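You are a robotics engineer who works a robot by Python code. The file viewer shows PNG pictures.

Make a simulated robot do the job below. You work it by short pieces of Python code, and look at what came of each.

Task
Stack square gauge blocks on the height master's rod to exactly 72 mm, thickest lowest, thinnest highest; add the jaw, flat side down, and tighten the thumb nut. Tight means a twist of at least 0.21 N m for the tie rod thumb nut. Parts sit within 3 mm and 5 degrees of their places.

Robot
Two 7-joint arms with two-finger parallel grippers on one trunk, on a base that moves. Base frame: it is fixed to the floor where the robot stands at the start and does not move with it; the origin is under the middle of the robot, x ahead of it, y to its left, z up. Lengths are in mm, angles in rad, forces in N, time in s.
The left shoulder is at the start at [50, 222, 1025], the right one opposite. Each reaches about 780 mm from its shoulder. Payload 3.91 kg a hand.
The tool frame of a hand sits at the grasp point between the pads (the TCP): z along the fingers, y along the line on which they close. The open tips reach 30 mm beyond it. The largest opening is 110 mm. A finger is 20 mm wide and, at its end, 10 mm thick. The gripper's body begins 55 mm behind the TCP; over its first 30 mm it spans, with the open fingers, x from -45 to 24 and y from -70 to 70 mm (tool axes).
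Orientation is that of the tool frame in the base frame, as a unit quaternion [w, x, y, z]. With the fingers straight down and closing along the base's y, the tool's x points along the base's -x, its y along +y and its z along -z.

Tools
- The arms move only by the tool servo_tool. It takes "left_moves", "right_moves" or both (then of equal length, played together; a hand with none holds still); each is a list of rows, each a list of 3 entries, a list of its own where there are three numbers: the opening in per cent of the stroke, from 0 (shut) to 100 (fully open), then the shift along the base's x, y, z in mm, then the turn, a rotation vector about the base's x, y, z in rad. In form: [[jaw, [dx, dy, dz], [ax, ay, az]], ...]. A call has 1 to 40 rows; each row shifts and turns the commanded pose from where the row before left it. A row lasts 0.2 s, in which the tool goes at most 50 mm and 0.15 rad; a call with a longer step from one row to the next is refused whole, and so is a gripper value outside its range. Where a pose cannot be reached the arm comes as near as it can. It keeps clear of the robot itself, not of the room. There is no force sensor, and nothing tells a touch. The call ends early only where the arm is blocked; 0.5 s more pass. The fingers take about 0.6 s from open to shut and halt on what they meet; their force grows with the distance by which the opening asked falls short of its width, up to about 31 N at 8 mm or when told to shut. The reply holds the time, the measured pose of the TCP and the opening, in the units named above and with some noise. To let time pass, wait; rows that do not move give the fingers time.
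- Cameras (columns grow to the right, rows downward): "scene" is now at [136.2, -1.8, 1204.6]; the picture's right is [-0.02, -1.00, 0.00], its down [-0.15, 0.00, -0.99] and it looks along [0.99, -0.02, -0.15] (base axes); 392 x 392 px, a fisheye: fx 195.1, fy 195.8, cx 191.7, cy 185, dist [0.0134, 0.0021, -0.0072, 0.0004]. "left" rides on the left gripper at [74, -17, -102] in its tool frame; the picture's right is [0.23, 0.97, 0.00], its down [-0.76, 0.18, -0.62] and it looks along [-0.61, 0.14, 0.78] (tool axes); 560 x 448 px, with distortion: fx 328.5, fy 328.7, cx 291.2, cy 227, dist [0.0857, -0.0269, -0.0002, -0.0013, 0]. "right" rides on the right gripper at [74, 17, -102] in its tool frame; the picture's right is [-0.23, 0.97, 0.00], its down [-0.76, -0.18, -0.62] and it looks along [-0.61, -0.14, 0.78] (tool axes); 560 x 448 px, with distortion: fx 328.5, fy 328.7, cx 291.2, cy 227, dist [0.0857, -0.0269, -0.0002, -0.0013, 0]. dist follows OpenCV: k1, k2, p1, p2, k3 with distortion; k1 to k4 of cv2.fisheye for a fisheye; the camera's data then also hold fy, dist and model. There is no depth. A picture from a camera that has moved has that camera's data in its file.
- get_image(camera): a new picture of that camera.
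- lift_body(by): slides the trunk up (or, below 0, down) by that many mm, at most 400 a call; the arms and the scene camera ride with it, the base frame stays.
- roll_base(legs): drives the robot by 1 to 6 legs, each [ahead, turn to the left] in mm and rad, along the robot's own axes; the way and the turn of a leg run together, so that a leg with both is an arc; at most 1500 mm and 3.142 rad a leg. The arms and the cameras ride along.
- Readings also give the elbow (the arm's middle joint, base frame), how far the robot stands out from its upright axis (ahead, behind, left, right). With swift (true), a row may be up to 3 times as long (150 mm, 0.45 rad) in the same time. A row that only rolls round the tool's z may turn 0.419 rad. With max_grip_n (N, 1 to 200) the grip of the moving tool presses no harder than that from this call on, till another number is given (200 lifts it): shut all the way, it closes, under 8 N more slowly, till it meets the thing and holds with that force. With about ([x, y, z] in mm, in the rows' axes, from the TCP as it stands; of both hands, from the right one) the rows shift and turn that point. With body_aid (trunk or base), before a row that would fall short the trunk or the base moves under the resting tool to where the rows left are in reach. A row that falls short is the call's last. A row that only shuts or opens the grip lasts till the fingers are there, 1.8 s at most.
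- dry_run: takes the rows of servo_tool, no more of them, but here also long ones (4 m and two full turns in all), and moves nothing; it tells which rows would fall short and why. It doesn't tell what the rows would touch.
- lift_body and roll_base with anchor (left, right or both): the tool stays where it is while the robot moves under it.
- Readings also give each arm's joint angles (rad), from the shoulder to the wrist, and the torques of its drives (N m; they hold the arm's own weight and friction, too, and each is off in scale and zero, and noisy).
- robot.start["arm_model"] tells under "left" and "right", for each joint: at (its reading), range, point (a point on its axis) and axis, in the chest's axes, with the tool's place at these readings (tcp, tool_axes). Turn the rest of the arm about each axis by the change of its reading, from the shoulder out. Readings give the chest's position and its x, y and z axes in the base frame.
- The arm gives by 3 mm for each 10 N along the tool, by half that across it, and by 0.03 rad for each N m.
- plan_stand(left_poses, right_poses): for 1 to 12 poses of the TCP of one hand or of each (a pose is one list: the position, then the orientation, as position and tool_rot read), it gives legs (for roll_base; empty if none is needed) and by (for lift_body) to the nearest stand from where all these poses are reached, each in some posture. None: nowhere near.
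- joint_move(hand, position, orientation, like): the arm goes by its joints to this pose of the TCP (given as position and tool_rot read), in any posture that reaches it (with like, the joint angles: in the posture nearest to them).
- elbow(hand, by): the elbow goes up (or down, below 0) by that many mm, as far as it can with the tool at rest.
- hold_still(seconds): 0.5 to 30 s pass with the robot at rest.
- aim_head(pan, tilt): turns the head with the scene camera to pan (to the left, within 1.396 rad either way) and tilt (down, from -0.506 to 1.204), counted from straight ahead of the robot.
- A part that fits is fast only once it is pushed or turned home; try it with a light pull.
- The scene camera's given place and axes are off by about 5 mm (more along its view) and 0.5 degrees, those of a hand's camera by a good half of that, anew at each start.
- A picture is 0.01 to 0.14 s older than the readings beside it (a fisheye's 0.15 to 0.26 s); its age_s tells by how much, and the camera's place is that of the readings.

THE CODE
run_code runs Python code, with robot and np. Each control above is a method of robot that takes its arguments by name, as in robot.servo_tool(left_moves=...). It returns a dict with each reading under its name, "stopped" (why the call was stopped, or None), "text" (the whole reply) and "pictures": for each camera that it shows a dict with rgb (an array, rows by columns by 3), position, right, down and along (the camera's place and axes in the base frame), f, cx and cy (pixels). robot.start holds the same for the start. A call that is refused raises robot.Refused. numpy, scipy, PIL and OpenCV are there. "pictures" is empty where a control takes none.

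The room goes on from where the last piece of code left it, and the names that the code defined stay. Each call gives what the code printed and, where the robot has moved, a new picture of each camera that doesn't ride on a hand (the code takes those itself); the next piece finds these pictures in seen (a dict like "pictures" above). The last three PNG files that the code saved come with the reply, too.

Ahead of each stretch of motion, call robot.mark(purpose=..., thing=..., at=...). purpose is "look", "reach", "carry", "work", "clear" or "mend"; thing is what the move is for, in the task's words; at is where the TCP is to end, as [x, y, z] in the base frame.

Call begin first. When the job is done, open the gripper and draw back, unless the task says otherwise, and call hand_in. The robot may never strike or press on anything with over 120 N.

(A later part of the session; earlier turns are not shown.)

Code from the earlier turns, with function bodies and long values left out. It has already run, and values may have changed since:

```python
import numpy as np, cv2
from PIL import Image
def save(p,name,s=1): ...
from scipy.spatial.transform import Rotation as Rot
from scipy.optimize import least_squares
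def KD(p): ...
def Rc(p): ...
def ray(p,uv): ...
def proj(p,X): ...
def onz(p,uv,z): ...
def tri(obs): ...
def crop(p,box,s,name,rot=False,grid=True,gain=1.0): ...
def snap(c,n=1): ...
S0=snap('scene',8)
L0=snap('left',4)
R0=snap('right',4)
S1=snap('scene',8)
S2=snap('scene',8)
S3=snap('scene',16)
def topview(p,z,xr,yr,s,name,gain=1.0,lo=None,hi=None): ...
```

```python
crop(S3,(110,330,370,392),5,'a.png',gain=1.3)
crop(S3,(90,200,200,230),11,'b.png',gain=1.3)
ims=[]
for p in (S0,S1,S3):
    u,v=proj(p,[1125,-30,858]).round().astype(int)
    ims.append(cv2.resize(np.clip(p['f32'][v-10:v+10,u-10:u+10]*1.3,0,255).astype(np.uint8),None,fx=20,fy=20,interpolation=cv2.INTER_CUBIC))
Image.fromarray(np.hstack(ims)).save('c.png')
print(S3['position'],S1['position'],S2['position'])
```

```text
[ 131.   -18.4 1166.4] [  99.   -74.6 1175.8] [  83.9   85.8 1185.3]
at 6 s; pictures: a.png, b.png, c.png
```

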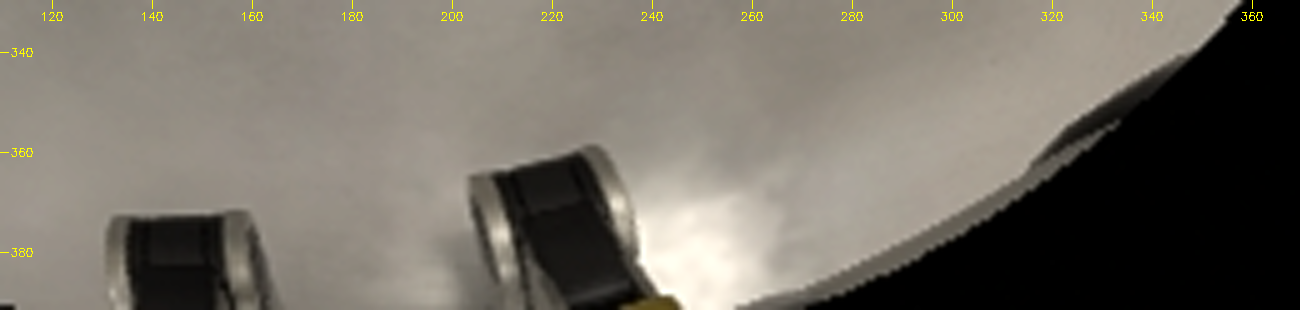

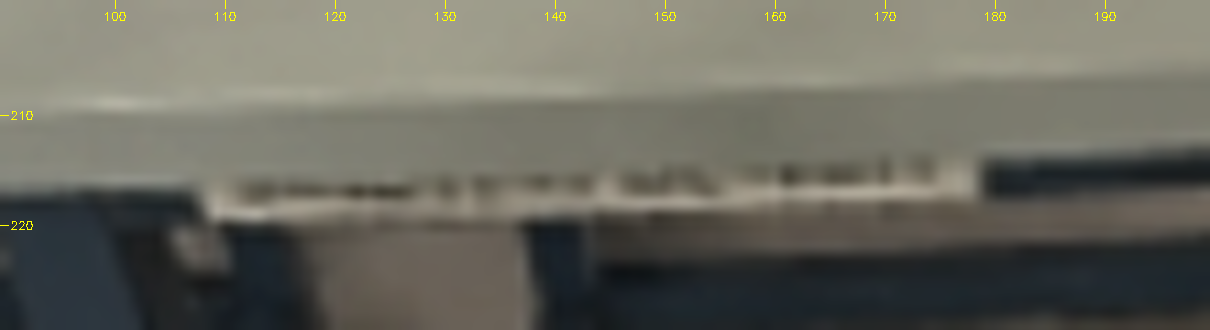

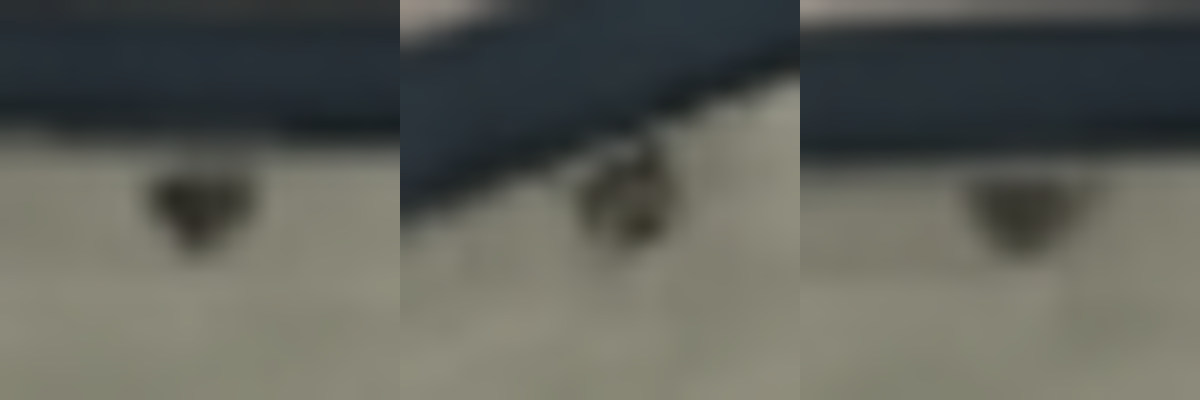

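```python
robot.mark(purpose='reach',thing='gauge blocks',at=[625,-370,1178])
r=robot.roll_base(legs=[[300,-0.2]])
print(r['text'])
S4=snap('scene',12);L1=snap('left',4);R1=snap('right',4)
crop(S4,(60,60,340,290),4,'a.png',gain=1.3)
crop(L1,(0,0,560,448),2,'b.png',gain=1.2)
crop(R1,(0,0,560,448),2,'c.png',gain=1.2)
```

```text
clock: 8.1
left_position: [768.9, 6.9, 1206.6]
left_tool_rot: [0.001, 0.099, 0.995, 0.0]
left_width: 110.0
left_joint angles: [2.524, 0.141, -2.171, 0.757, -0.644, 2.009, -2.608]
left_joint torques: [10.82, 0.85, 1.92, -3.55, -0.05, 0.08, -0.05]
left_elbow: [570.1, 166.3, 1260.5]
right_position: [626.1, -368.8, 1178.4]
right_tool_rot: [0.0, 0.1, 0.995, 0.001]
right_width: 110.0
right_joint angles: [-0.323, 2.555, 0.757, 1.33, -0.684, 1.892, -2.679]
right_joint torques: [8.08, 4.43, 3.09, -3.97, 0.1, 0.05, -0.01]
right_elbow: [363.7, -425.0, 1264.0]
trunk travel left (down, up): [-267.0, 215.0]
robot x, y, heading: [297.3, -28.5, -0.2]
stands out: [503.0, 293.0, 322.0, 449.0]
chest position: [297.0, -29.9, 1026.0]
chest axes: [[0.9802, -0.1979, -0.0003], [0.1979, 0.9802, 0.0001], [0.0003, -0.0001, 1.0]]
head pan, tilt: [-0.199, 0.55]
at 8 s; pictures: scene, a.png, b.png, c.png
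```

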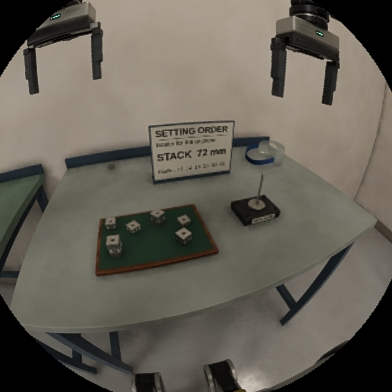

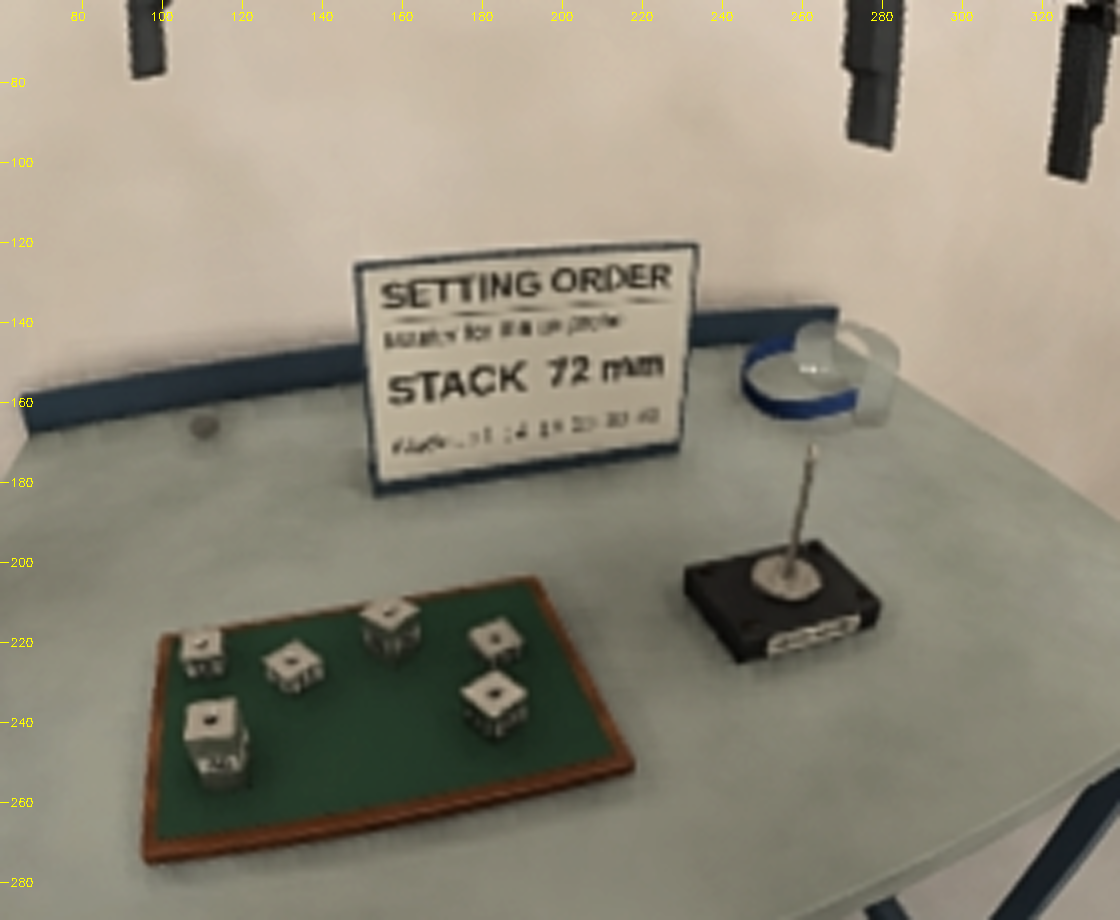

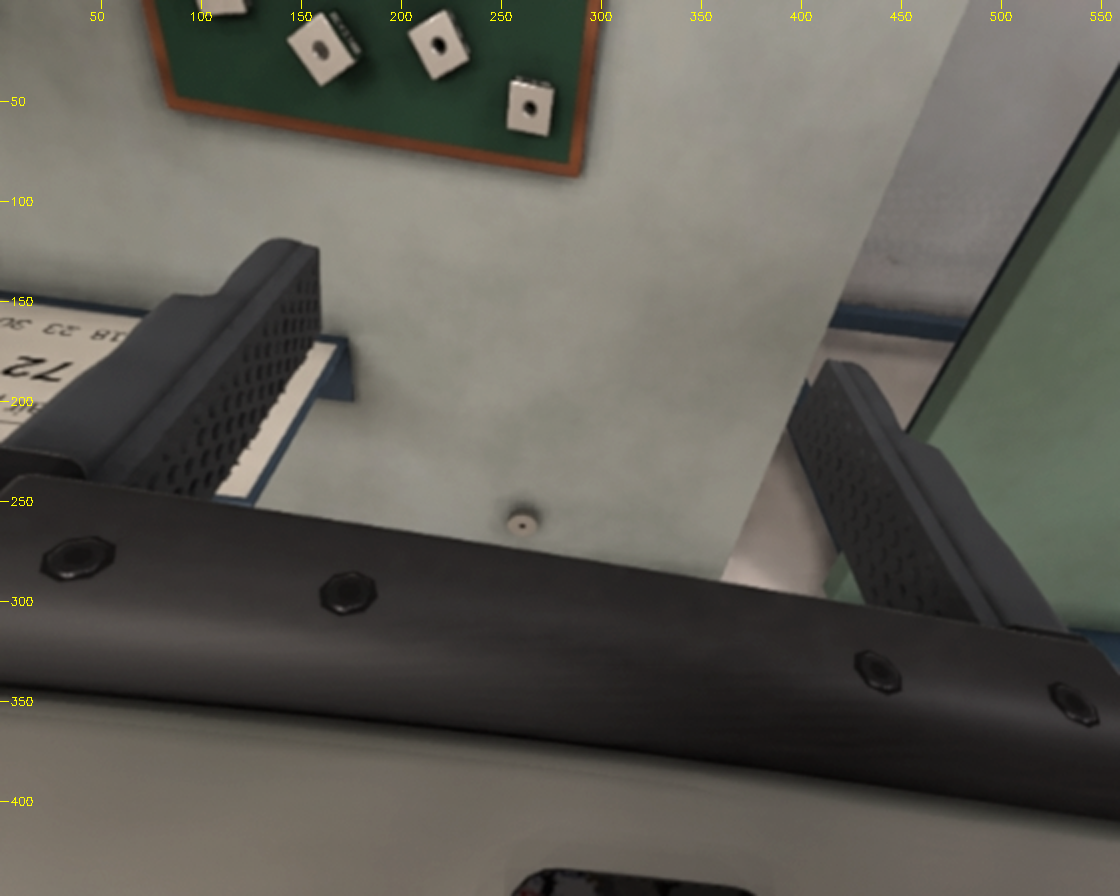

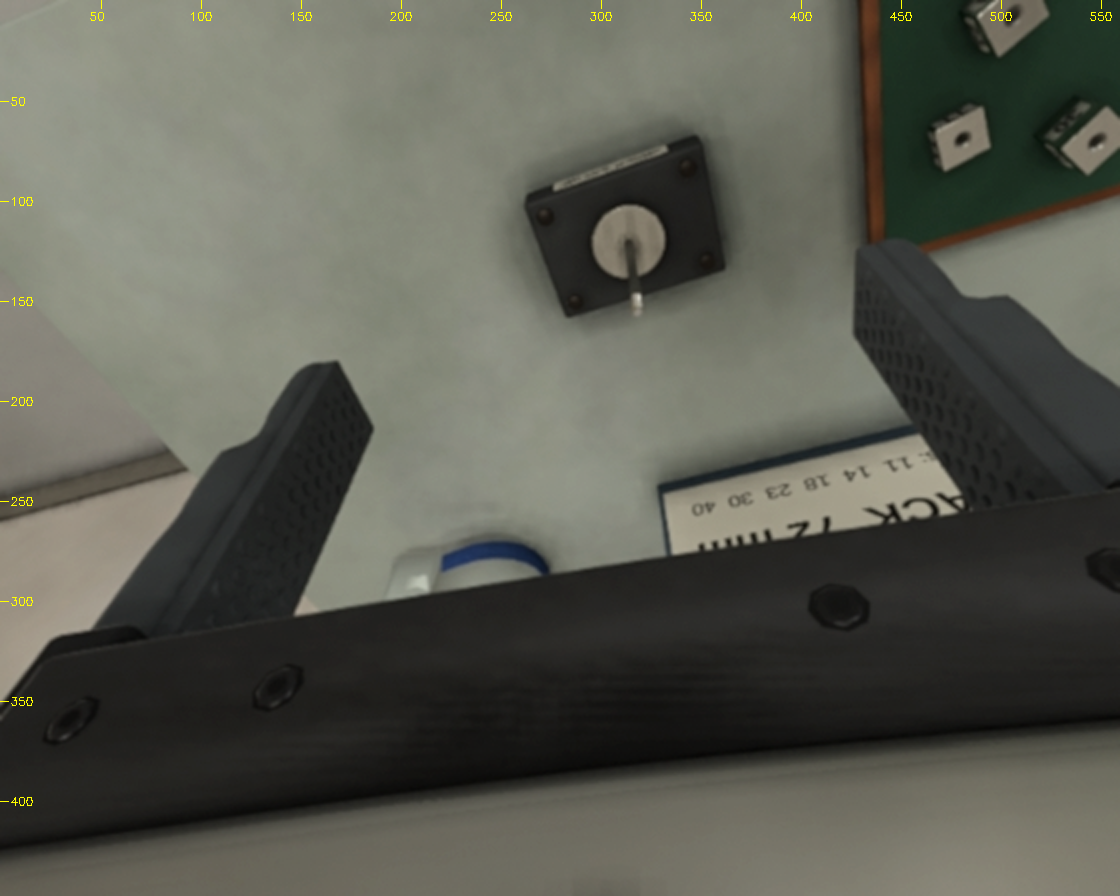

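```python
print('nut',tri([(S4,(110.5,165.5)),(L1,(261,262))]))
print('rod base',tri([(S4,(256.8,203.3)),(R1,(314.5,121)),(R0,(271.5,267.5)),(S0,(291.3,251))]))
print('rod top',tri([(S4,(262.5,171)),(R1,(318.5,156))]))
print('A far left',tri([(S4,(109.8,220.3)),(L1,(265,53.5)),(L0,(157.7,231.5))]))
print('B',tri([(S4,(132.3,224.7)),(L1,(219,22.3))]))
print('C',tri([(S4,(157,212.7)),(L1,(160,24.5)),(R1,(548,70))]))
print('D',tri([(S4,(183.3,219)),(R1,(481,68.7)),(R0,(383.7,258.7))]))
print('E',tri([(S4,(183,232.7)),(R1,(505,7.5)),(R0,(397,238.3)),(L0,(45.3,161.5))]))
print('F',tri([(S4,(112,239.3)),(L0,(149.5,197))]))
crop(L1,(230,235,290,280),14,'a.png',gain=1.3)
crop(R1,(450,0,560,100),9,'b.png',gain=1.6,rot=True)
crop(R1,(255,60,375,170),8,'c.png',gain=1.4)
def Rtool(az,tilt,camtop=True):
    # az: azimuth the fingers lean toward; tilt from vertical; camtop: hand camera on the outer/upper side
    z=np.array([np.cos(az)*np.sin(tilt),np.sin(az)*np.sin(tilt),-np.cos(tilt)])
    x=np.array([np.cos(az)*np.cos(tilt),np.sin(az)*np.cos(tilt),np.sin(tilt)])
    if not camtop: x=-x
    return np.c_[x,np.cross(z,x),z]
def q_of(R):
    q=Rot.from_matrix(R).as_quat(); return [float(q[3]),float(q[0]),float(q[1]),float(q[2])]
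def R_of(q): return Rot.from_quat([q[1],q[2],q[3],q[0]]).as_matrix()
for t in (0,0.3,0.6,0.9):
    for h in('left','right'):
        r=robot.plan_stand(**{h+'_poses':[[1115,-30,885]+q_of(Rtool(-0.2,t))]})
        print(t,h,r['text'])
```

```text
nut (array([1143.11261191,  -35.91790779,  857.66612941]), [array([ 0.5, -0.2]), array([ 1. , -0.3])])
rod base (array([ 711.05098021, -375.56879444,  875.67955837]), [array([-0.3,  0.2]), array([-1.3,  0.6]), array([ 0.7, -0.9]), array([ 0. , -0.5])])
rod top (array([ 712.56561845, -374.92343153,  967.8507825 ]), [array([0.2, 0.1]), array([0.4, 0.3])])
A far left (array([780.94843055, -22.81886562, 879.41185378]), [array([0.4, 0.6]), array([-1. , -1.2]), array([0.8, 1.6])])
B (array([754.77053673, -71.6690885 , 875.9140575 ]), [array([ 0.1, -0.1]), array([ 0.2, -0. ])])
C (array([ 758.07189568, -130.8047591 ,  892.76189501]), [array([-0.4, -0.8]), array([0.6, 0.6]), array([-1.8, -1.6])])
D (array([ 736.5976998 , -185.1484416 ,  873.35426678]), [array([-0.2, -0.6]), array([-1.1, -0. ]), array([ 0.3, -0.6])])
E (array([ 681.35259102, -165.31213246,  887.15657664]), [array([ 0.4, -0.2]), array([-0.8, -2.1]), array([-0. , -1.1]), array([0.7, 2.8])])
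F (array([691.4186128 , -26.75343666, 905.61717334]), [array([-0.1,  0.7]), array([-0.5,  0.7])])
0 left legs: [[0.0, -0.785], [212.1, 0.0], [0.0, 0.262]]
by: -100.0
0 right legs: [[75.0, 0.0], [0.0, 1.571]]
by: -100.0
0.3 left legs: [[0.0, -0.785], [212.1, 0.0], [0.0, 0.262]]
by: -100.0
0.3 right legs: [[75.0, 0.0], [0.0, 1.571]]
by: -100.0
0.6 left legs: [[0.0, -0.464], [167.7, 0.0], [0.0, 0.202]]
by: -100.0
0.6 right legs: [[75.0, 0.0], [0.0, 1.047]]
by: -100.0
0.9 left legs: [[0.0, -0.464], [167.7, 0.0], [0.0, 0.464]]
by: -100.0
0.9 right legs: [[0.0, -1.571], [-75.0, 0.0], [0.0, 2.618]]
by: 0.0
at 8 s; pictures: scene, a.png, b.png, c.png
```

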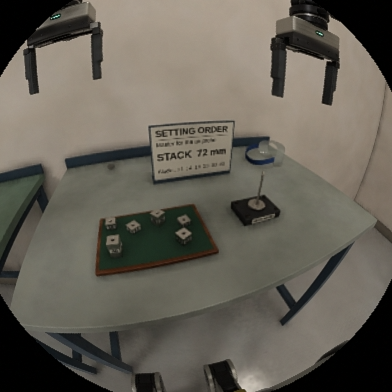

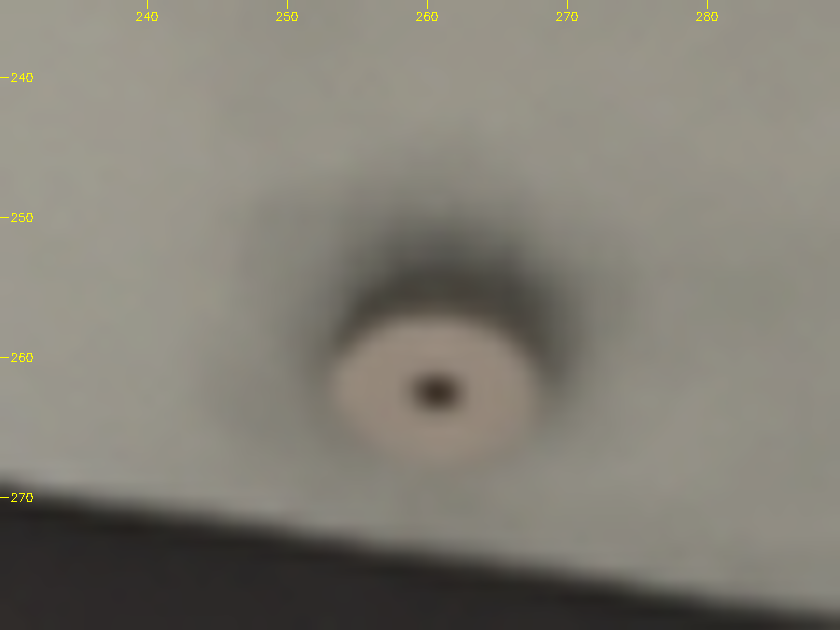

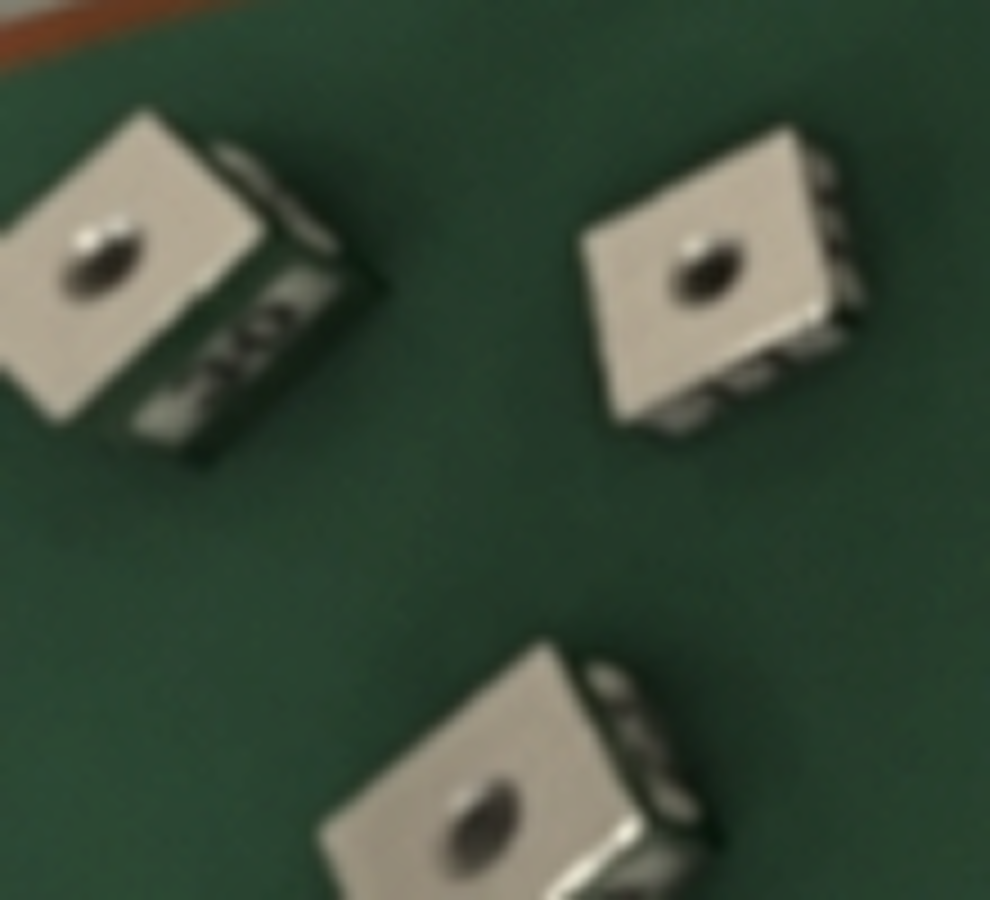

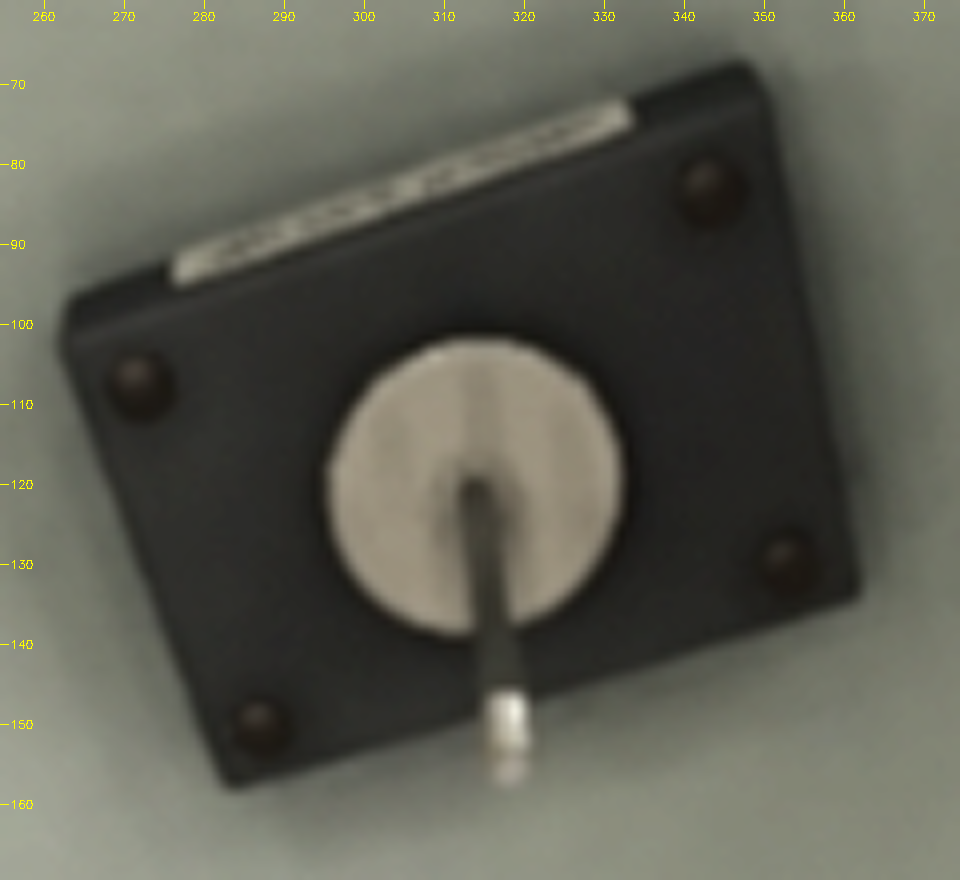

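```python
robot.mark(purpose='look',thing='jaw',at=[769,7,1207])
r=robot.aim_head(pan=1.0,tilt=0.4)
S5=snap('scene',12)
crop(S5,(0,0,392,392),3,'a.png',gain=1.2)
crop(S5,(160,110,340,260),7,'b.png',gain=1.3)
```

```text
at 10 s; pictures: scene, a.png, b.png
```

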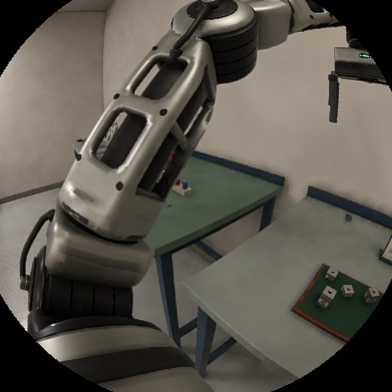

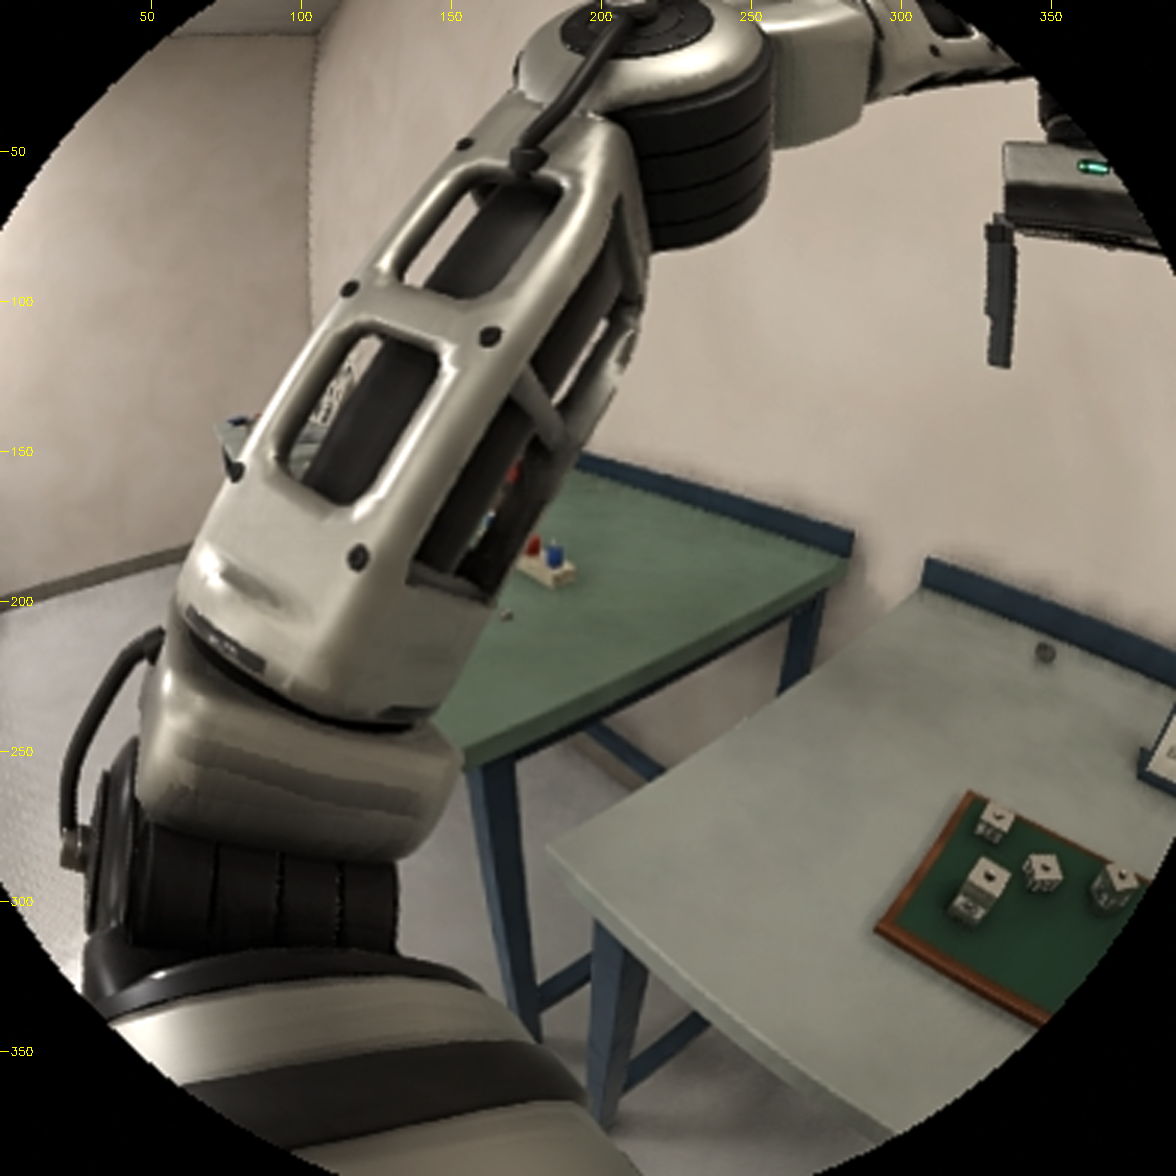

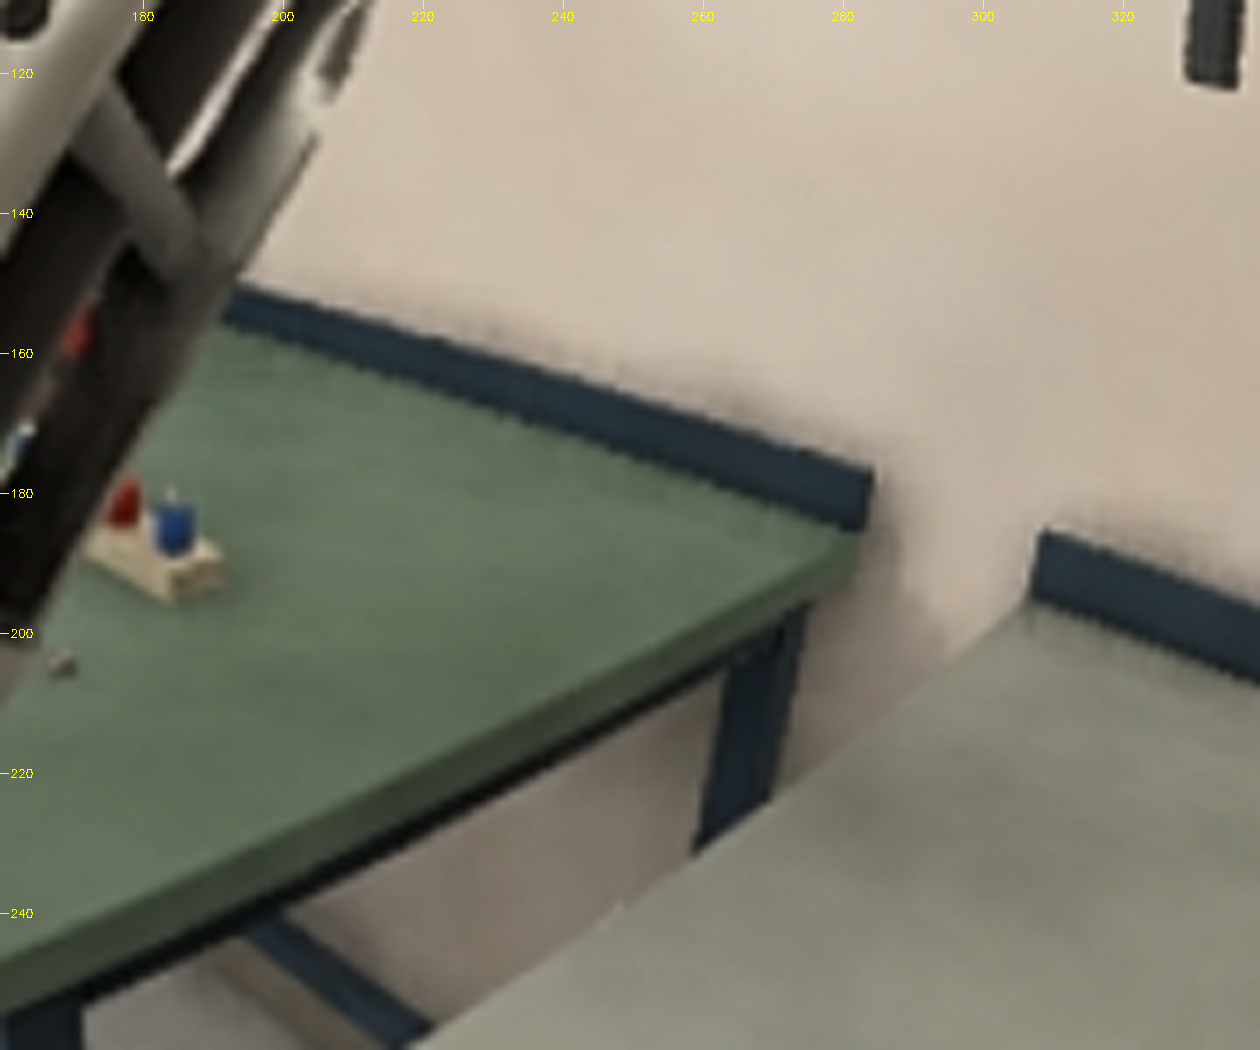

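```python
LAST={'r':r}
def pose(r,h): return np.array(r[h+'_position'],float),R_of(r[h+'_tool_rot'])
CMD={h:list(pose(r,h))+[100.0] for h in('left','right')}
def Rz(a): return Rot.from_rotvec([0,0,a]).as_matrix()
def RV(v): return Rot.from_rotvec(v).as_matrix()
RD=np.diag([-1.,1,-1])
def Rdown(yaw): return Rz(yaw)@RD
def pct(w): return float(np.clip(w/110*100,0,100))
def path(h,wps,n=None,vmax=42,wmax=0.135,ease=True,start=None):
    """wps: list of (pos,R,jaw) ; returns list of poses sampled on a smooth polyline"""
    P=[start or CMD[h]]+[list(w) for w in wps]
    seg=[]
    for a,b in zip(P[:-1],P[1:]):
        d=np.linalg.norm(np.array(b[0])-a[0]); an=np.linalg.norm(Rot.from_matrix(b[1]@a[1].T).as_rotvec())
        seg.append(max(d/vmax,an/wmax,1e-6))
    T=sum(seg); cum=np.r_[0,np.cumsum(seg)]
    if n is None: n=max(1,int(np.ceil(T))+(2 if ease and T>1.5 else 0))
    w=np.ones(n)
    if ease and n>=4: w[0]=w[-1]=0.35; w[1]=w[-2]=0.8
    s=np.cumsum(w)/w.sum()*T
    out=[]
    for t in s:
        i=min(np.searchsorted(cum,t-1e-9)-1,len(seg)-1); i=max(i,0); f=(t-cum[i])/seg[i]
        a,b=P[i],P[i+1]
        out.append([np.array(a[0])*(1-f)+np.array(b[0],float)*f, RV(Rot.from_matrix(b[1]@a[1].T).as_rotvec()*f)@a[1], a[2]*(1-f)+b[2]*f])
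    return out
def rows_of(h,poses):
    rows=[];c=CMD[h]
    for p in poses:
        rows.append([float(np.clip(p[2],0,100)),[float(x) for x in np.array(p[0])-c[0]],[float(x) for x in Rot.from_matrix(p[1]@c[1].T).as_rotvec()]]);c=p
    return rows
def report(r,hs=('left','right')):
    for h in hs:
        p,R=pose(r,h)
        print(h,'pos',p,'err',(p-CMD[h][0]).round(1),'roterr',Rot.from_matrix(R@CMD[h][1].T).as_rotvec().round(3),'w',r[h+'_width'],'q',r[h+'_joint angles'],'elbow',r[h+'_elbow'])
        print('   tq',r[h+'_joint torques'])
    print('stopped',r['stopped'],'t',r['clock'],'chest',r['chest position'])
def play(left=None,right=None,dry=False,quiet=False,**kw):
    a={}
    if left is not None: a['left_moves']=rows_of('left',left)
    if right is not None: a['right_moves']=rows_of('right',right)
    if dry:
        r=robot.dry_run(**a); print(r['text']); return r
    r=robot.servo_tool(**a,**kw); LAST['r']=r
    if left is not None: CMD['left']=list(left[-1])
    if right is not None: CMD['right']=list(right[-1])
    if not quiet or r['stopped']: report(r,[h for h,x in(('left',left),('right',right)) if x is not None])
    if r['stopped']: print(r['text'])
    return r
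# arm model
AM=robot.start['arm_model']
def fk(h,q,full=False):
    m=AM[h];R=np.eye(3);t=np.zeros(3);pts=[];axs=[]
    for i in range(7):
        ax=np.array(m['axis'][i]);ax/=np.linalg.norm(ax);pt=np.array(m['point'][i])
        pts.append(R@pt+t);axs.append(R@ax)
        Ri=RV(ax*(q[i]-m['at'][i])); t=R@(pt-Ri@pt)+t; R=R@Ri
    p=R@np.array(m['tcp'])+t; Rt=R@np.array(m['tool_axes']).T
    return (p,Rt,np.array(pts),np.array(axs)) if full else (p,Rt)
def chest(r): return np.array(r['chest position']),np.array(r['chest axes']).T
def ik(h,p,R,q0,ch):
    c,Rch=ch;pl=Rch.T@(np.array(p)-c);Rl=Rch.T@R;q0=np.array(q0,float);rg=np.array(AM[h]['range'])
    def f(q):
        a,b=fk(h,q);return np.r_[a-pl,Rot.from_matrix(b@Rl.T).as_rotvec()*300,(q-q0)*1.0]
    s=least_squares(f,np.clip(q0,rg[:,0]+.011,rg[:,1]-.011),bounds=(rg[:,0]+.01,rg[:,1]-.01))
    return s.x,np.linalg.norm(s.fun[:6])
def ikpath(h,poses,r=None,ch=None,q=None):
    r=r or LAST['r'];q=r[h+'_joint angles'] if q is None else q;ch=ch or chest(r);worst=0
    for p in poses:
        q,e=ik(h,p[0],p[1],q,ch);worst=max(worst,e)
    return q.round(2),round(worst,1)
Rl=RV(0.55*np.array([np.sin(-1.0),-np.cos(-1.0),0]))@Rdown(0.0)
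print('left z',Rl[:,2])
Lp=path('left',[([930,170,1110],Rl,100)],n=12)
Rp=path('right',[([660,-200,1090],Rdown(-0.15),70),([680,-40,990],Rdown(-0.1),pct(46))],n=12)
play(left=Lp,right=Rp,dry=True)
print(ikpath('left',Lp),ikpath('right',Rp))
def campose(h,p,R):
    s=-1 if h=='left' else 1
    d=dict(L0 if h=='left' else R0); P0,Rr0=pose(robot.start,h)
    T=R@Rr0.T
    d['position']=np.array(p)+T@(d['position']-P0)
    for k in('right','down','along'): d[k]=T@d[k]
    return d
c=campose('left',*Lp[-1][:2]);print(c['position'])
print(proj(c,[[1140,-36,860],[1120,-250,855],[1100,-450,855],[1000,-250,855],[980,-400,855]]).round())
```

```text
left z [ 0.28240912 -0.43982614 -0.85252452]
right hand would fall short: row 5, 6, 7, 8, 9, 10, 11, 12 (row 5: joint 2 at its end (1 is at the shoulder); short by 17.0 mm and 0.017 rad; another posture of the arm reaches the last pose; with body_aid the robot looks for a place from which the rows are in reach)
(array([ 2.31,  0.67, -2.2 ,  0.85, -0.71,  1.44, -2.84]), np.float64(0.0)) (array([-1.13,  2.56,  1.57,  2.  , -1.15,  1.4 , -1.82]), np.float64(134.7))
[ 829.94067292  195.27668136 1183.39591572]
[[ 231.  120.]
 [ 109.   41.]
 [  -2.  -30.]
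 [  77.  -69.]
 [ -27. -134.]]
at 10 s; pictures: scene
```

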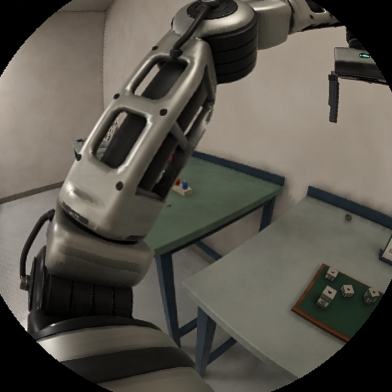

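```python
print('sign top',tri([(S4,(148.3,125.5)),(L1,(124,251)),(S0,(225.7,195.3))]), tri([(S4,(233.7,120.3)),(S0,(283.3,195.5)),(S1,(95.3,135.7))]))
T=np.array([[1140,-200,855],[1120,-330,855],[1100,-480,855],[1030,-220,855],[1010,-400,855]])
best=[]
ch=chest(LAST['r']);q0=LAST['r']['left_joint angles']
for P in ([900,20,1150],[920,60,1150],[930,0,1130],[880,-20,1200],[950,40,1120]):
  for rx in np.arange(-0.8,0.01,0.2):
    for ry in np.arange(-0.5,0.21,0.175):
      for yaw in (-0.6,-0.4,-0.2):
        R=RV(np.array([rx,ry,0]))@Rdown(yaw)
        c=campose('left',P,R);uv=proj(c,T)
        ok=((uv[:,0]>165)&(uv[:,0]<390)&(uv[:,1]>10)&(uv[:,1]<245))|((uv[:,0]>10)&(uv[:,0]<550)&(uv[:,1]>10)&(uv[:,1]<112))
        if ok.all():
            q,e=ik('left',P,R,q0,ch)
            if e<1: best.append((np.abs(q-q0).sum().round(2),P,round(rx,2),round(ry,2),yaw,c['position'].round(),q.round(2)))
best.sort(key=lambda x:x[0])
for b in best[:12]: print(b)
```

```text
sign top (array([ 951.21007918, -166.49314336, 1037.25094198]), [array([-0.,  0.]), array([ 3.2, -0.8]), array([ 0.7, -0.3])]) (array([ 936.87685442, -436.31690374, 1032.64455556]), [array([-0.2, -0.2]), array([0.4, 0.2]), array([-0.3, -0. ])])
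(np.float64(1.1), [880, -20, 1200], np.float64(-0.2), np.float64(-0.32), -0.2, array([ 776.,   -4., 1271.]), array([ 2.37,  0.08, -2.19,  0.5 , -0.74,  1.66, -2.77]))
(np.float64(1.21), [900, 20, 1150], np.float64(-0.4), np.float64(-0.15), -0.2, array([ 811.,   56., 1232.]), array([ 2.27,  0.27, -2.13,  0.58, -0.63,  1.63, -2.83]))
(np.float64(1.21), [880, -20, 1200], np.float64(-0.4), np.float64(-0.32), -0.4, array([ 779.,   27., 1261.]), array([ 2.39,  0.24, -2.09,  0.72, -0.71,  1.5 , -2.9 ]))
(np.float64(1.35), [880, -20, 1200], np.float64(-0.6), np.float64(-0.15), -0.2, array([ 791.,   33., 1273.]), array([ 2.3 ,  0.24, -2.04,  0.54, -0.53,  1.6 , -2.75]))
(np.float64(1.45), [900, 20, 1150], np.float64(-0.6), np.float64(-0.15), -0.2, array([ 811.,   73., 1223.]), array([ 2.26,  0.41, -2.06,  0.75, -0.56,  1.48, -2.81]))
(np.float64(1.55), [880, -20, 1200], np.float64(-0.6), np.float64(-0.15), -0.4, array([ 793.,   45., 1265.]), array([ 2.29,  0.24, -2.01,  0.54, -0.55,  1.6 , -2.95]))
(np.float64(1.59), [880, -20, 1200], np.float64(-0.6), np.float64(-0.32), -0.4, array([ 780.,   41., 1249.]), array([ 2.38,  0.38, -2.02,  0.88, -0.66,  1.34, -2.87]))
(np.float64(1.6), [880, -20, 1200], np.float64(-0.8), np.float64(-0.15), -0.2, array([ 792.,   48., 1261.]), array([ 2.29,  0.4 , -1.98,  0.76, -0.45,  1.41, -2.73]))
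(np.float64(1.61), [930, 0, 1130], np.float64(-0.4), np.float64(-0.32), -0.4, array([ 829.,   47., 1191.]), array([ 2.26,  0.3 , -2.12,  0.73, -0.74,  1.37, -2.98]))
(np.float64(1.66), [900, 20, 1150], np.float64(-0.6), np.float64(-0.15), -0.4, array([ 813.,   85., 1215.]), array([ 2.25,  0.42, -2.02,  0.75, -0.6 ,  1.49, -2.99]))
(np.float64(1.7), [920, 60, 1150], np.float64(-0.6), np.float64(-0.15), -0.2, array([ 831.,  113., 1223.]), array([ 2.21,  0.39, -2.07,  0.54, -0.55,  1.6 , -2.93]))
(np.float64(1.71), [900, 20, 1150], np.float64(-0.4), np.float64(-0.32), -0.4, array([ 799.,   67., 1211.]), array([ 2.36,  0.41, -2.11,  0.92, -0.76,  1.37, -2.92]))
at 10 s; pictures: none, as the robot has not moved
```

```python
robot.mark(purpose='look',thing='jaw',at=[900,20,1155])
Lp=path('left',[([900,20,1155],RV(np.array([-0.45,-0.17,0]))@Rdown(-0.2),100)])
r=play(left=Lp)
L2=snap('left',6)
crop(L2,(0,0,560,300),2.5,'a.png',gain=1.3)
```

```text
left pos [ 900.4   18.8 1156.4] err [ 0.4 -1.2  1.4] roterr [-0.001  0.002 -0.001] w 110.0 q [2.26, 0.298, -2.053, 0.604, -0.672, 1.609, -2.808] elbow [627.3, 199.2, 1199.4]
   tq [13.73, -1.46, 2.78, -3.36, 0.25, -0.18, -0.02]
stopped None t 12.2 chest [297.3, -30.0, 1026.0]
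at 12 s; pictures: scene, a.png
```

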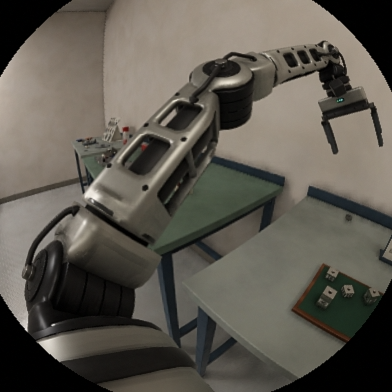

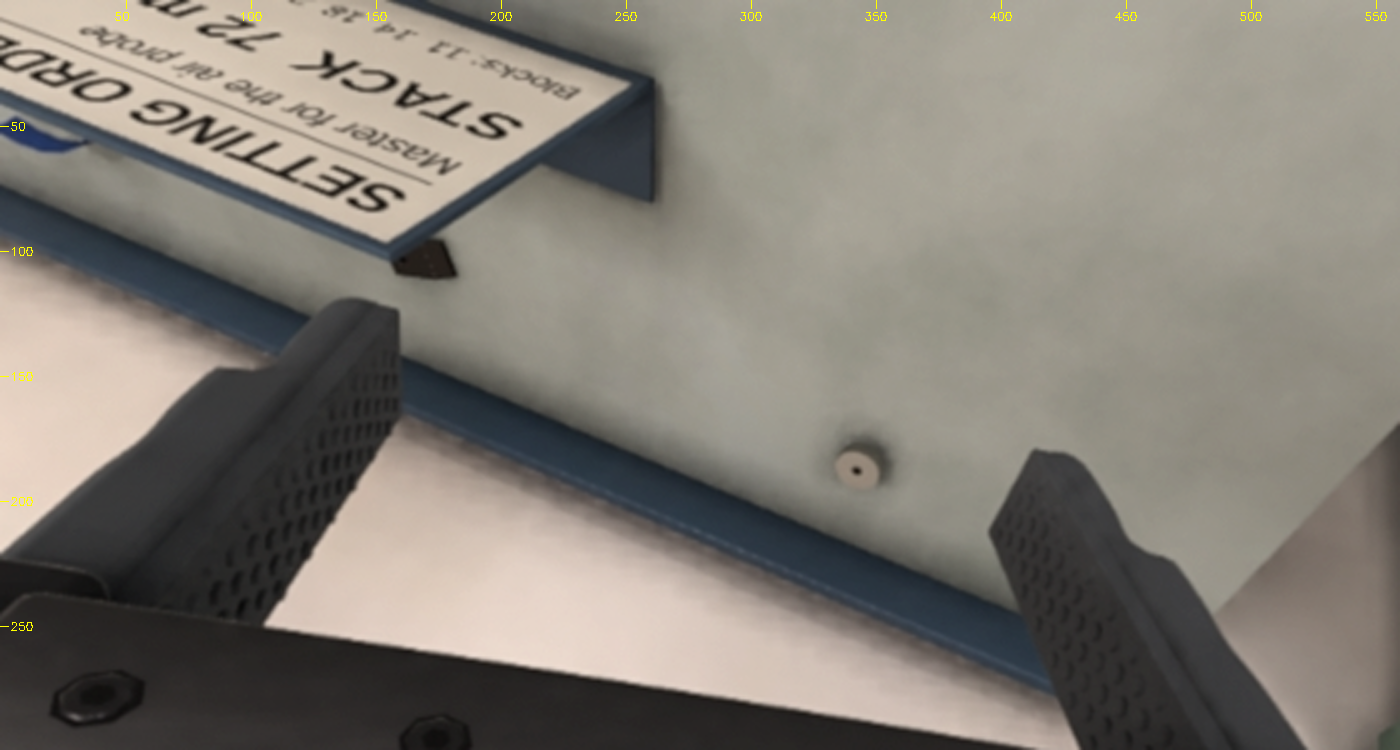

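```python
crop(L2,(140,80,200,125),16,'a.png',gain=2.6)
crop(L2,(320,165,370,205),16,'b.png',gain=1.3)
print('nut',tri([(S4,(110.5,165.5)),(L1,(260.7,262.5)),(L2,(342,187.5))]))
print('nut',tri([(L1,(260.7,262.5)),(L2,(342,187.5))]))
for n,uv in dict(j1=(182,110),j2=(176,96),j3=(159,108),foot1=(261,80),foot0=(261,31),rail1=(160,142),rail2=(405,244)).items(): print(n,onz(L2,uv,852).round())
print('signtop',tri([(S4,(148.3,125.5)),(L1,(124,251)),(L2,(155,101))]))
```

```text
nut (array([1141.74226952,  -37.67057984,  859.78961032]), [array([ 0.8, -0.7]), array([ 0.3, -0.6]), array([2.1, 0. ])])
nut (array([1130.71487016,  -37.22077853,  872.91615915]), [array([-0.1,  0.2]), array([ 0.2, -0.2])])
j1 [1090. -332.  852.]
j2 [1067. -336.  852.]
j3 [1099. -383.  852.]
foot1 [1010. -175.  852.]
foot0 [ 951. -169.  852.]
rail1 [1174. -411.  852.]
rail2 [1227.   73.  852.]
signtop (array([ 950.90665588, -168.19242507, 1038.86552477]), [array([ 0.6, -0.6]), array([ 0.9, -0. ]), array([ 1.7, -0.8])])
at 12 s; pictures: a.png, b.png
```

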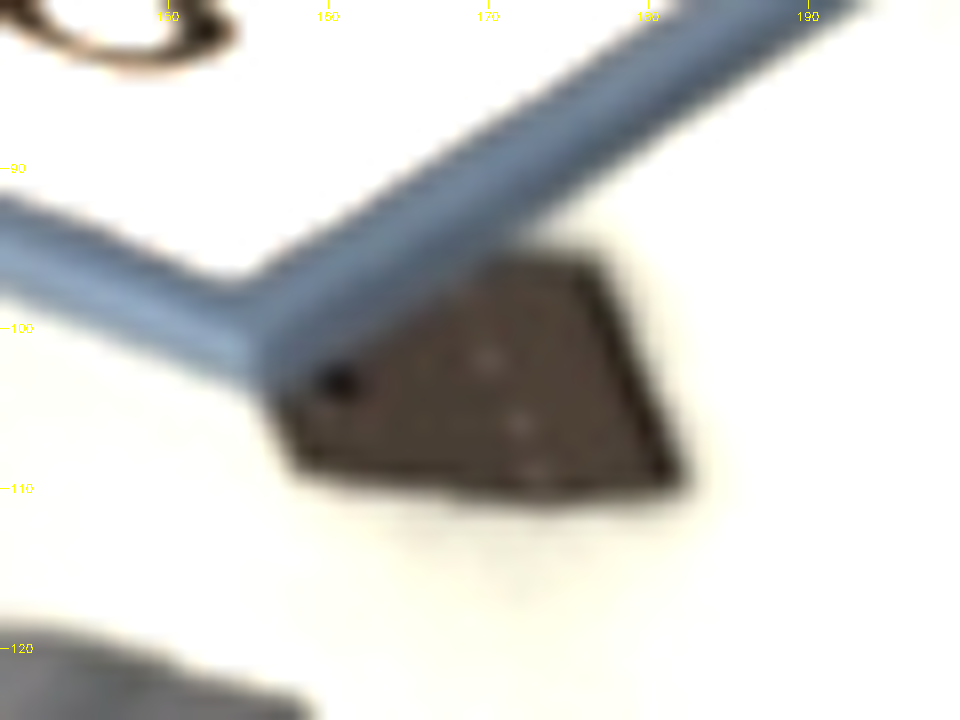

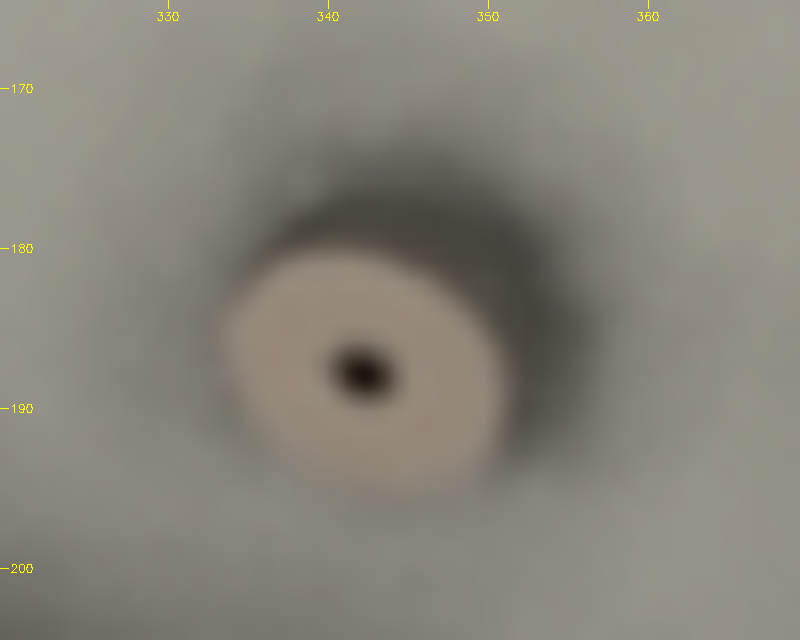

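```python
TH=-0.106
def uv_(p): return np.array([p[0]*np.cos(TH)+p[1]*np.sin(TH),-p[0]*np.sin(TH)+p[1]*np.cos(TH)])
def xy_(u,v): return np.array([u*np.cos(TH)-v*np.sin(TH),u*np.sin(TH)+v*np.cos(TH)])
def standof(legs,x=297.3,y=-28.5,h=-0.2):
    for d,t in legs:
        if abs(t)<1e-6: x+=d*np.cos(h);y+=d*np.sin(h)
        else: x+=d/t*(np.sin(h+t)-np.sin(h)); y-=d/t*(np.cos(h+t)-np.cos(h))
        h+=t
    return x,y,h
J=[1080,-360];N=[1131,-37];ROD=[712,-375]
pj=[J+[884]+q_of(Rdown(TH+np.pi/2)),J+[1090]+q_of(Rdown(TH+np.pi/2))]
pn=[N+[888]+q_of(Rdown(0.8)),N+[980]+q_of(Rdown(0.8))]
pr=[ROD+[1000]+q_of(Rdown(TH))]
for nm,ps in dict(j=pj,n=pn,jn=pj+pn,jnr=pj+pn+pr).items():
    r=robot.plan_stand(left_poses=ps)
    print(nm,r['text'].replace('\n',' '))
    if r.get('legs') is not None:
        x,y,h=standof(r['legs']); print('  robot uv',uv_([x,y]).round(),'head',round(h-TH,2),'shoulder uv',uv_(np.array([x,y])+Rz(h)[:2,:2]@[50,222]).round())
def chof(x,y,h,z): return np.array([x,y,z]),Rz(h)
q0=LAST['r']['left_joint angles']
for hd in(-0.6,-0.7,-0.8):
  for z in (1100,1170):
    ch=chof(297,-29,hd,z);q=q0;print(hd,z)
    for nm,p,yw in(('preF',[691,-27,990],-.1),('F',[691,-27,918],-.1),('rodhi',ROD+[1050],TH),('rodlo',ROD+[930],TH),('A',[781,-23,895],-.05),('B',[755,-72,895],0.6)):
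        q,e=ik('left',p,Rdown(yw),q,ch);print('   ',nm,q.round(2),round(e,1),(ch[1]@fk('left',q,True)[2][3]+ch[0]).round())
```

```text
j legs: None by: None
n legs: None by: None
jn legs: None by: None
jnr legs: None by: None
-0.6 1100
    preF [ 2.69  0.84 -2.56  2.26 -1.04  1.18 -1.68] 0.0 [ 671.  243. 1279.]
    F [ 2.45  0.86 -2.56  2.31 -1.3   1.06 -1.54] 0.0 [ 704.  227. 1244.]
    rodhi [ 1.99 -0.28 -2.08  0.52 -0.84  1.64 -1.94] 0.1 [ 624. -102. 1206.]
    rodlo [ 1.84 -0.21 -2.16  0.75 -0.91  1.37 -1.84] 0.0 [ 651.  -97. 1166.]
    A [ 2.3   0.91 -2.56  2.   -1.3   1.08 -1.79] 0.0 [ 719.  227. 1216.]
    B [ 2.28  0.69 -2.55  1.99 -1.2   0.97 -1.03] 0.0 [ 723.  169. 1241.]
-0.6 1170
    preF [ 2.41  0.9  -2.5   2.31 -1.32  1.11 -1.53] 0.0 [ 708.  234. 1303.]
    F [ 2.19  0.85 -2.56  2.28 -1.56  0.95 -1.41] 0.0 [ 731.  205. 1275.]
    rodhi [ 1.87 -0.2  -2.    0.7  -1.01  1.5  -1.83] 0.0 [ 650.  -93. 1248.]
    rodlo [ 1.67 -0.2  -2.09  0.73 -1.09  1.3  -1.81] 0.0 [ 658. -100. 1188.]
    A [ 1.99  0.96 -2.41  1.95 -1.52  1.04 -1.71] 0.0 [ 739.  223. 1231.]
    B [ 1.95  0.78 -2.36  1.95 -1.49  1.   -0.91] 0.0 [ 750.  172. 1239.]
-0.7 1100
    preF [ 2.57  1.16 -2.34  2.34 -1.19  1.46 -1.53] 0.0 [ 714.  260. 1204.]
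    F [ 2.4   1.16 -2.45  2.39 -1.43  1.29 -1.47] 0.0 [ 727.  249. 1186.]
    rodhi [ 2.01 -0.05 -1.97  0.8  -0.97  1.6  -1.78] 0.0 [ 665.  -91. 1220.]
    rodlo [ 1.85 -0.01 -2.06  0.96 -1.06  1.35 -1.7 ] 0.0 [ 687.  -92. 1172.]
    A [ 2.07  1.25 -2.2   2.08 -1.51  1.37 -1.72] 0.0 [ 734.  256. 1142.]
    B [ 2.03  1.06 -2.17  2.08 -1.47  1.3  -0.9 ] 0.0 [ 754.  207. 1161.]
-0.7 1170
    preF [ 2.34  1.18 -2.38  2.39 -1.44  1.33 -1.47] 0.0 [ 729.  251. 1247.]
    F [ 2.13  1.13 -2.46  2.36 -1.68  1.14 -1.39] 0.0 [ 745.  229. 1230.]
    rodhi [ 1.88  0.01 -1.92  0.93 -1.12  1.49 -1.7 ] 0.0 [ 687.  -88. 1253.]
    rodlo [ 1.68 -0.   -2.01  0.95 -1.21  1.29 -1.68] 0.0 [ 694.  -96. 1194.]
    A [ 1.83  1.22 -2.18  2.04 -1.66  1.21 -1.69] 0.0 [ 744.  244. 1189.]
    B [ 1.78  1.05 -2.13  2.04 -1.65  1.19 -0.87] 0.0 [ 763.  195. 1194.]
-0.8 1100
    preF [ 2.43  1.4  -2.12  2.42 -1.25  1.68 -1.45] 0.0 [ 735.  256. 1143.]
    F [ 2.27  1.44 -2.26  2.47 -1.51  1.5  -1.44] 0.0 [ 737.  258. 1126.]
    rodhi [ 1.99  0.15 -1.86  1.   -1.11  1.62 -1.65] 0.0 [ 701.  -87. 1216.]
    rodlo [ 1.82  0.19 -1.94  1.14 -1.21  1.39 -1.58] 0.0 [ 720.  -90. 1165.]
    A [ 1.88  1.47 -1.95  2.16 -1.59  1.49 -1.71] 0.0 [ 735.  261. 1107.]
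    B [ 1.86  1.29 -1.95  2.17 -1.56  1.44 -0.88] 0.0 [ 761.  214. 1121.]
-0.8 1170
    preF [ 2.24  1.44 -2.22  2.47 -1.51  1.52 -1.44] 0.0 [ 737.  258. 1194.]
    F [ 2.04  1.39 -2.36  2.44 -1.77  1.3  -1.4 ] 0.0 [ 745.  245. 1188.]
    rodhi [ 1.86  0.2  -1.85  1.11 -1.21  1.51 -1.59] 0.0 [ 718.  -86. 1250.]
    rodlo [ 1.67  0.19 -1.94  1.12 -1.32  1.3  -1.57] 0.0 [ 724.  -96. 1192.]
    A [ 1.7   1.43 -2.02  2.12 -1.73  1.29 -1.69] 0.0 [ 743.  251. 1169.]
    B [ 1.66  1.25 -1.99  2.12 -1.72  1.27 -0.85] 0.0 [ 767.  203. 1172.]
at 12 s; pictures: scene
```

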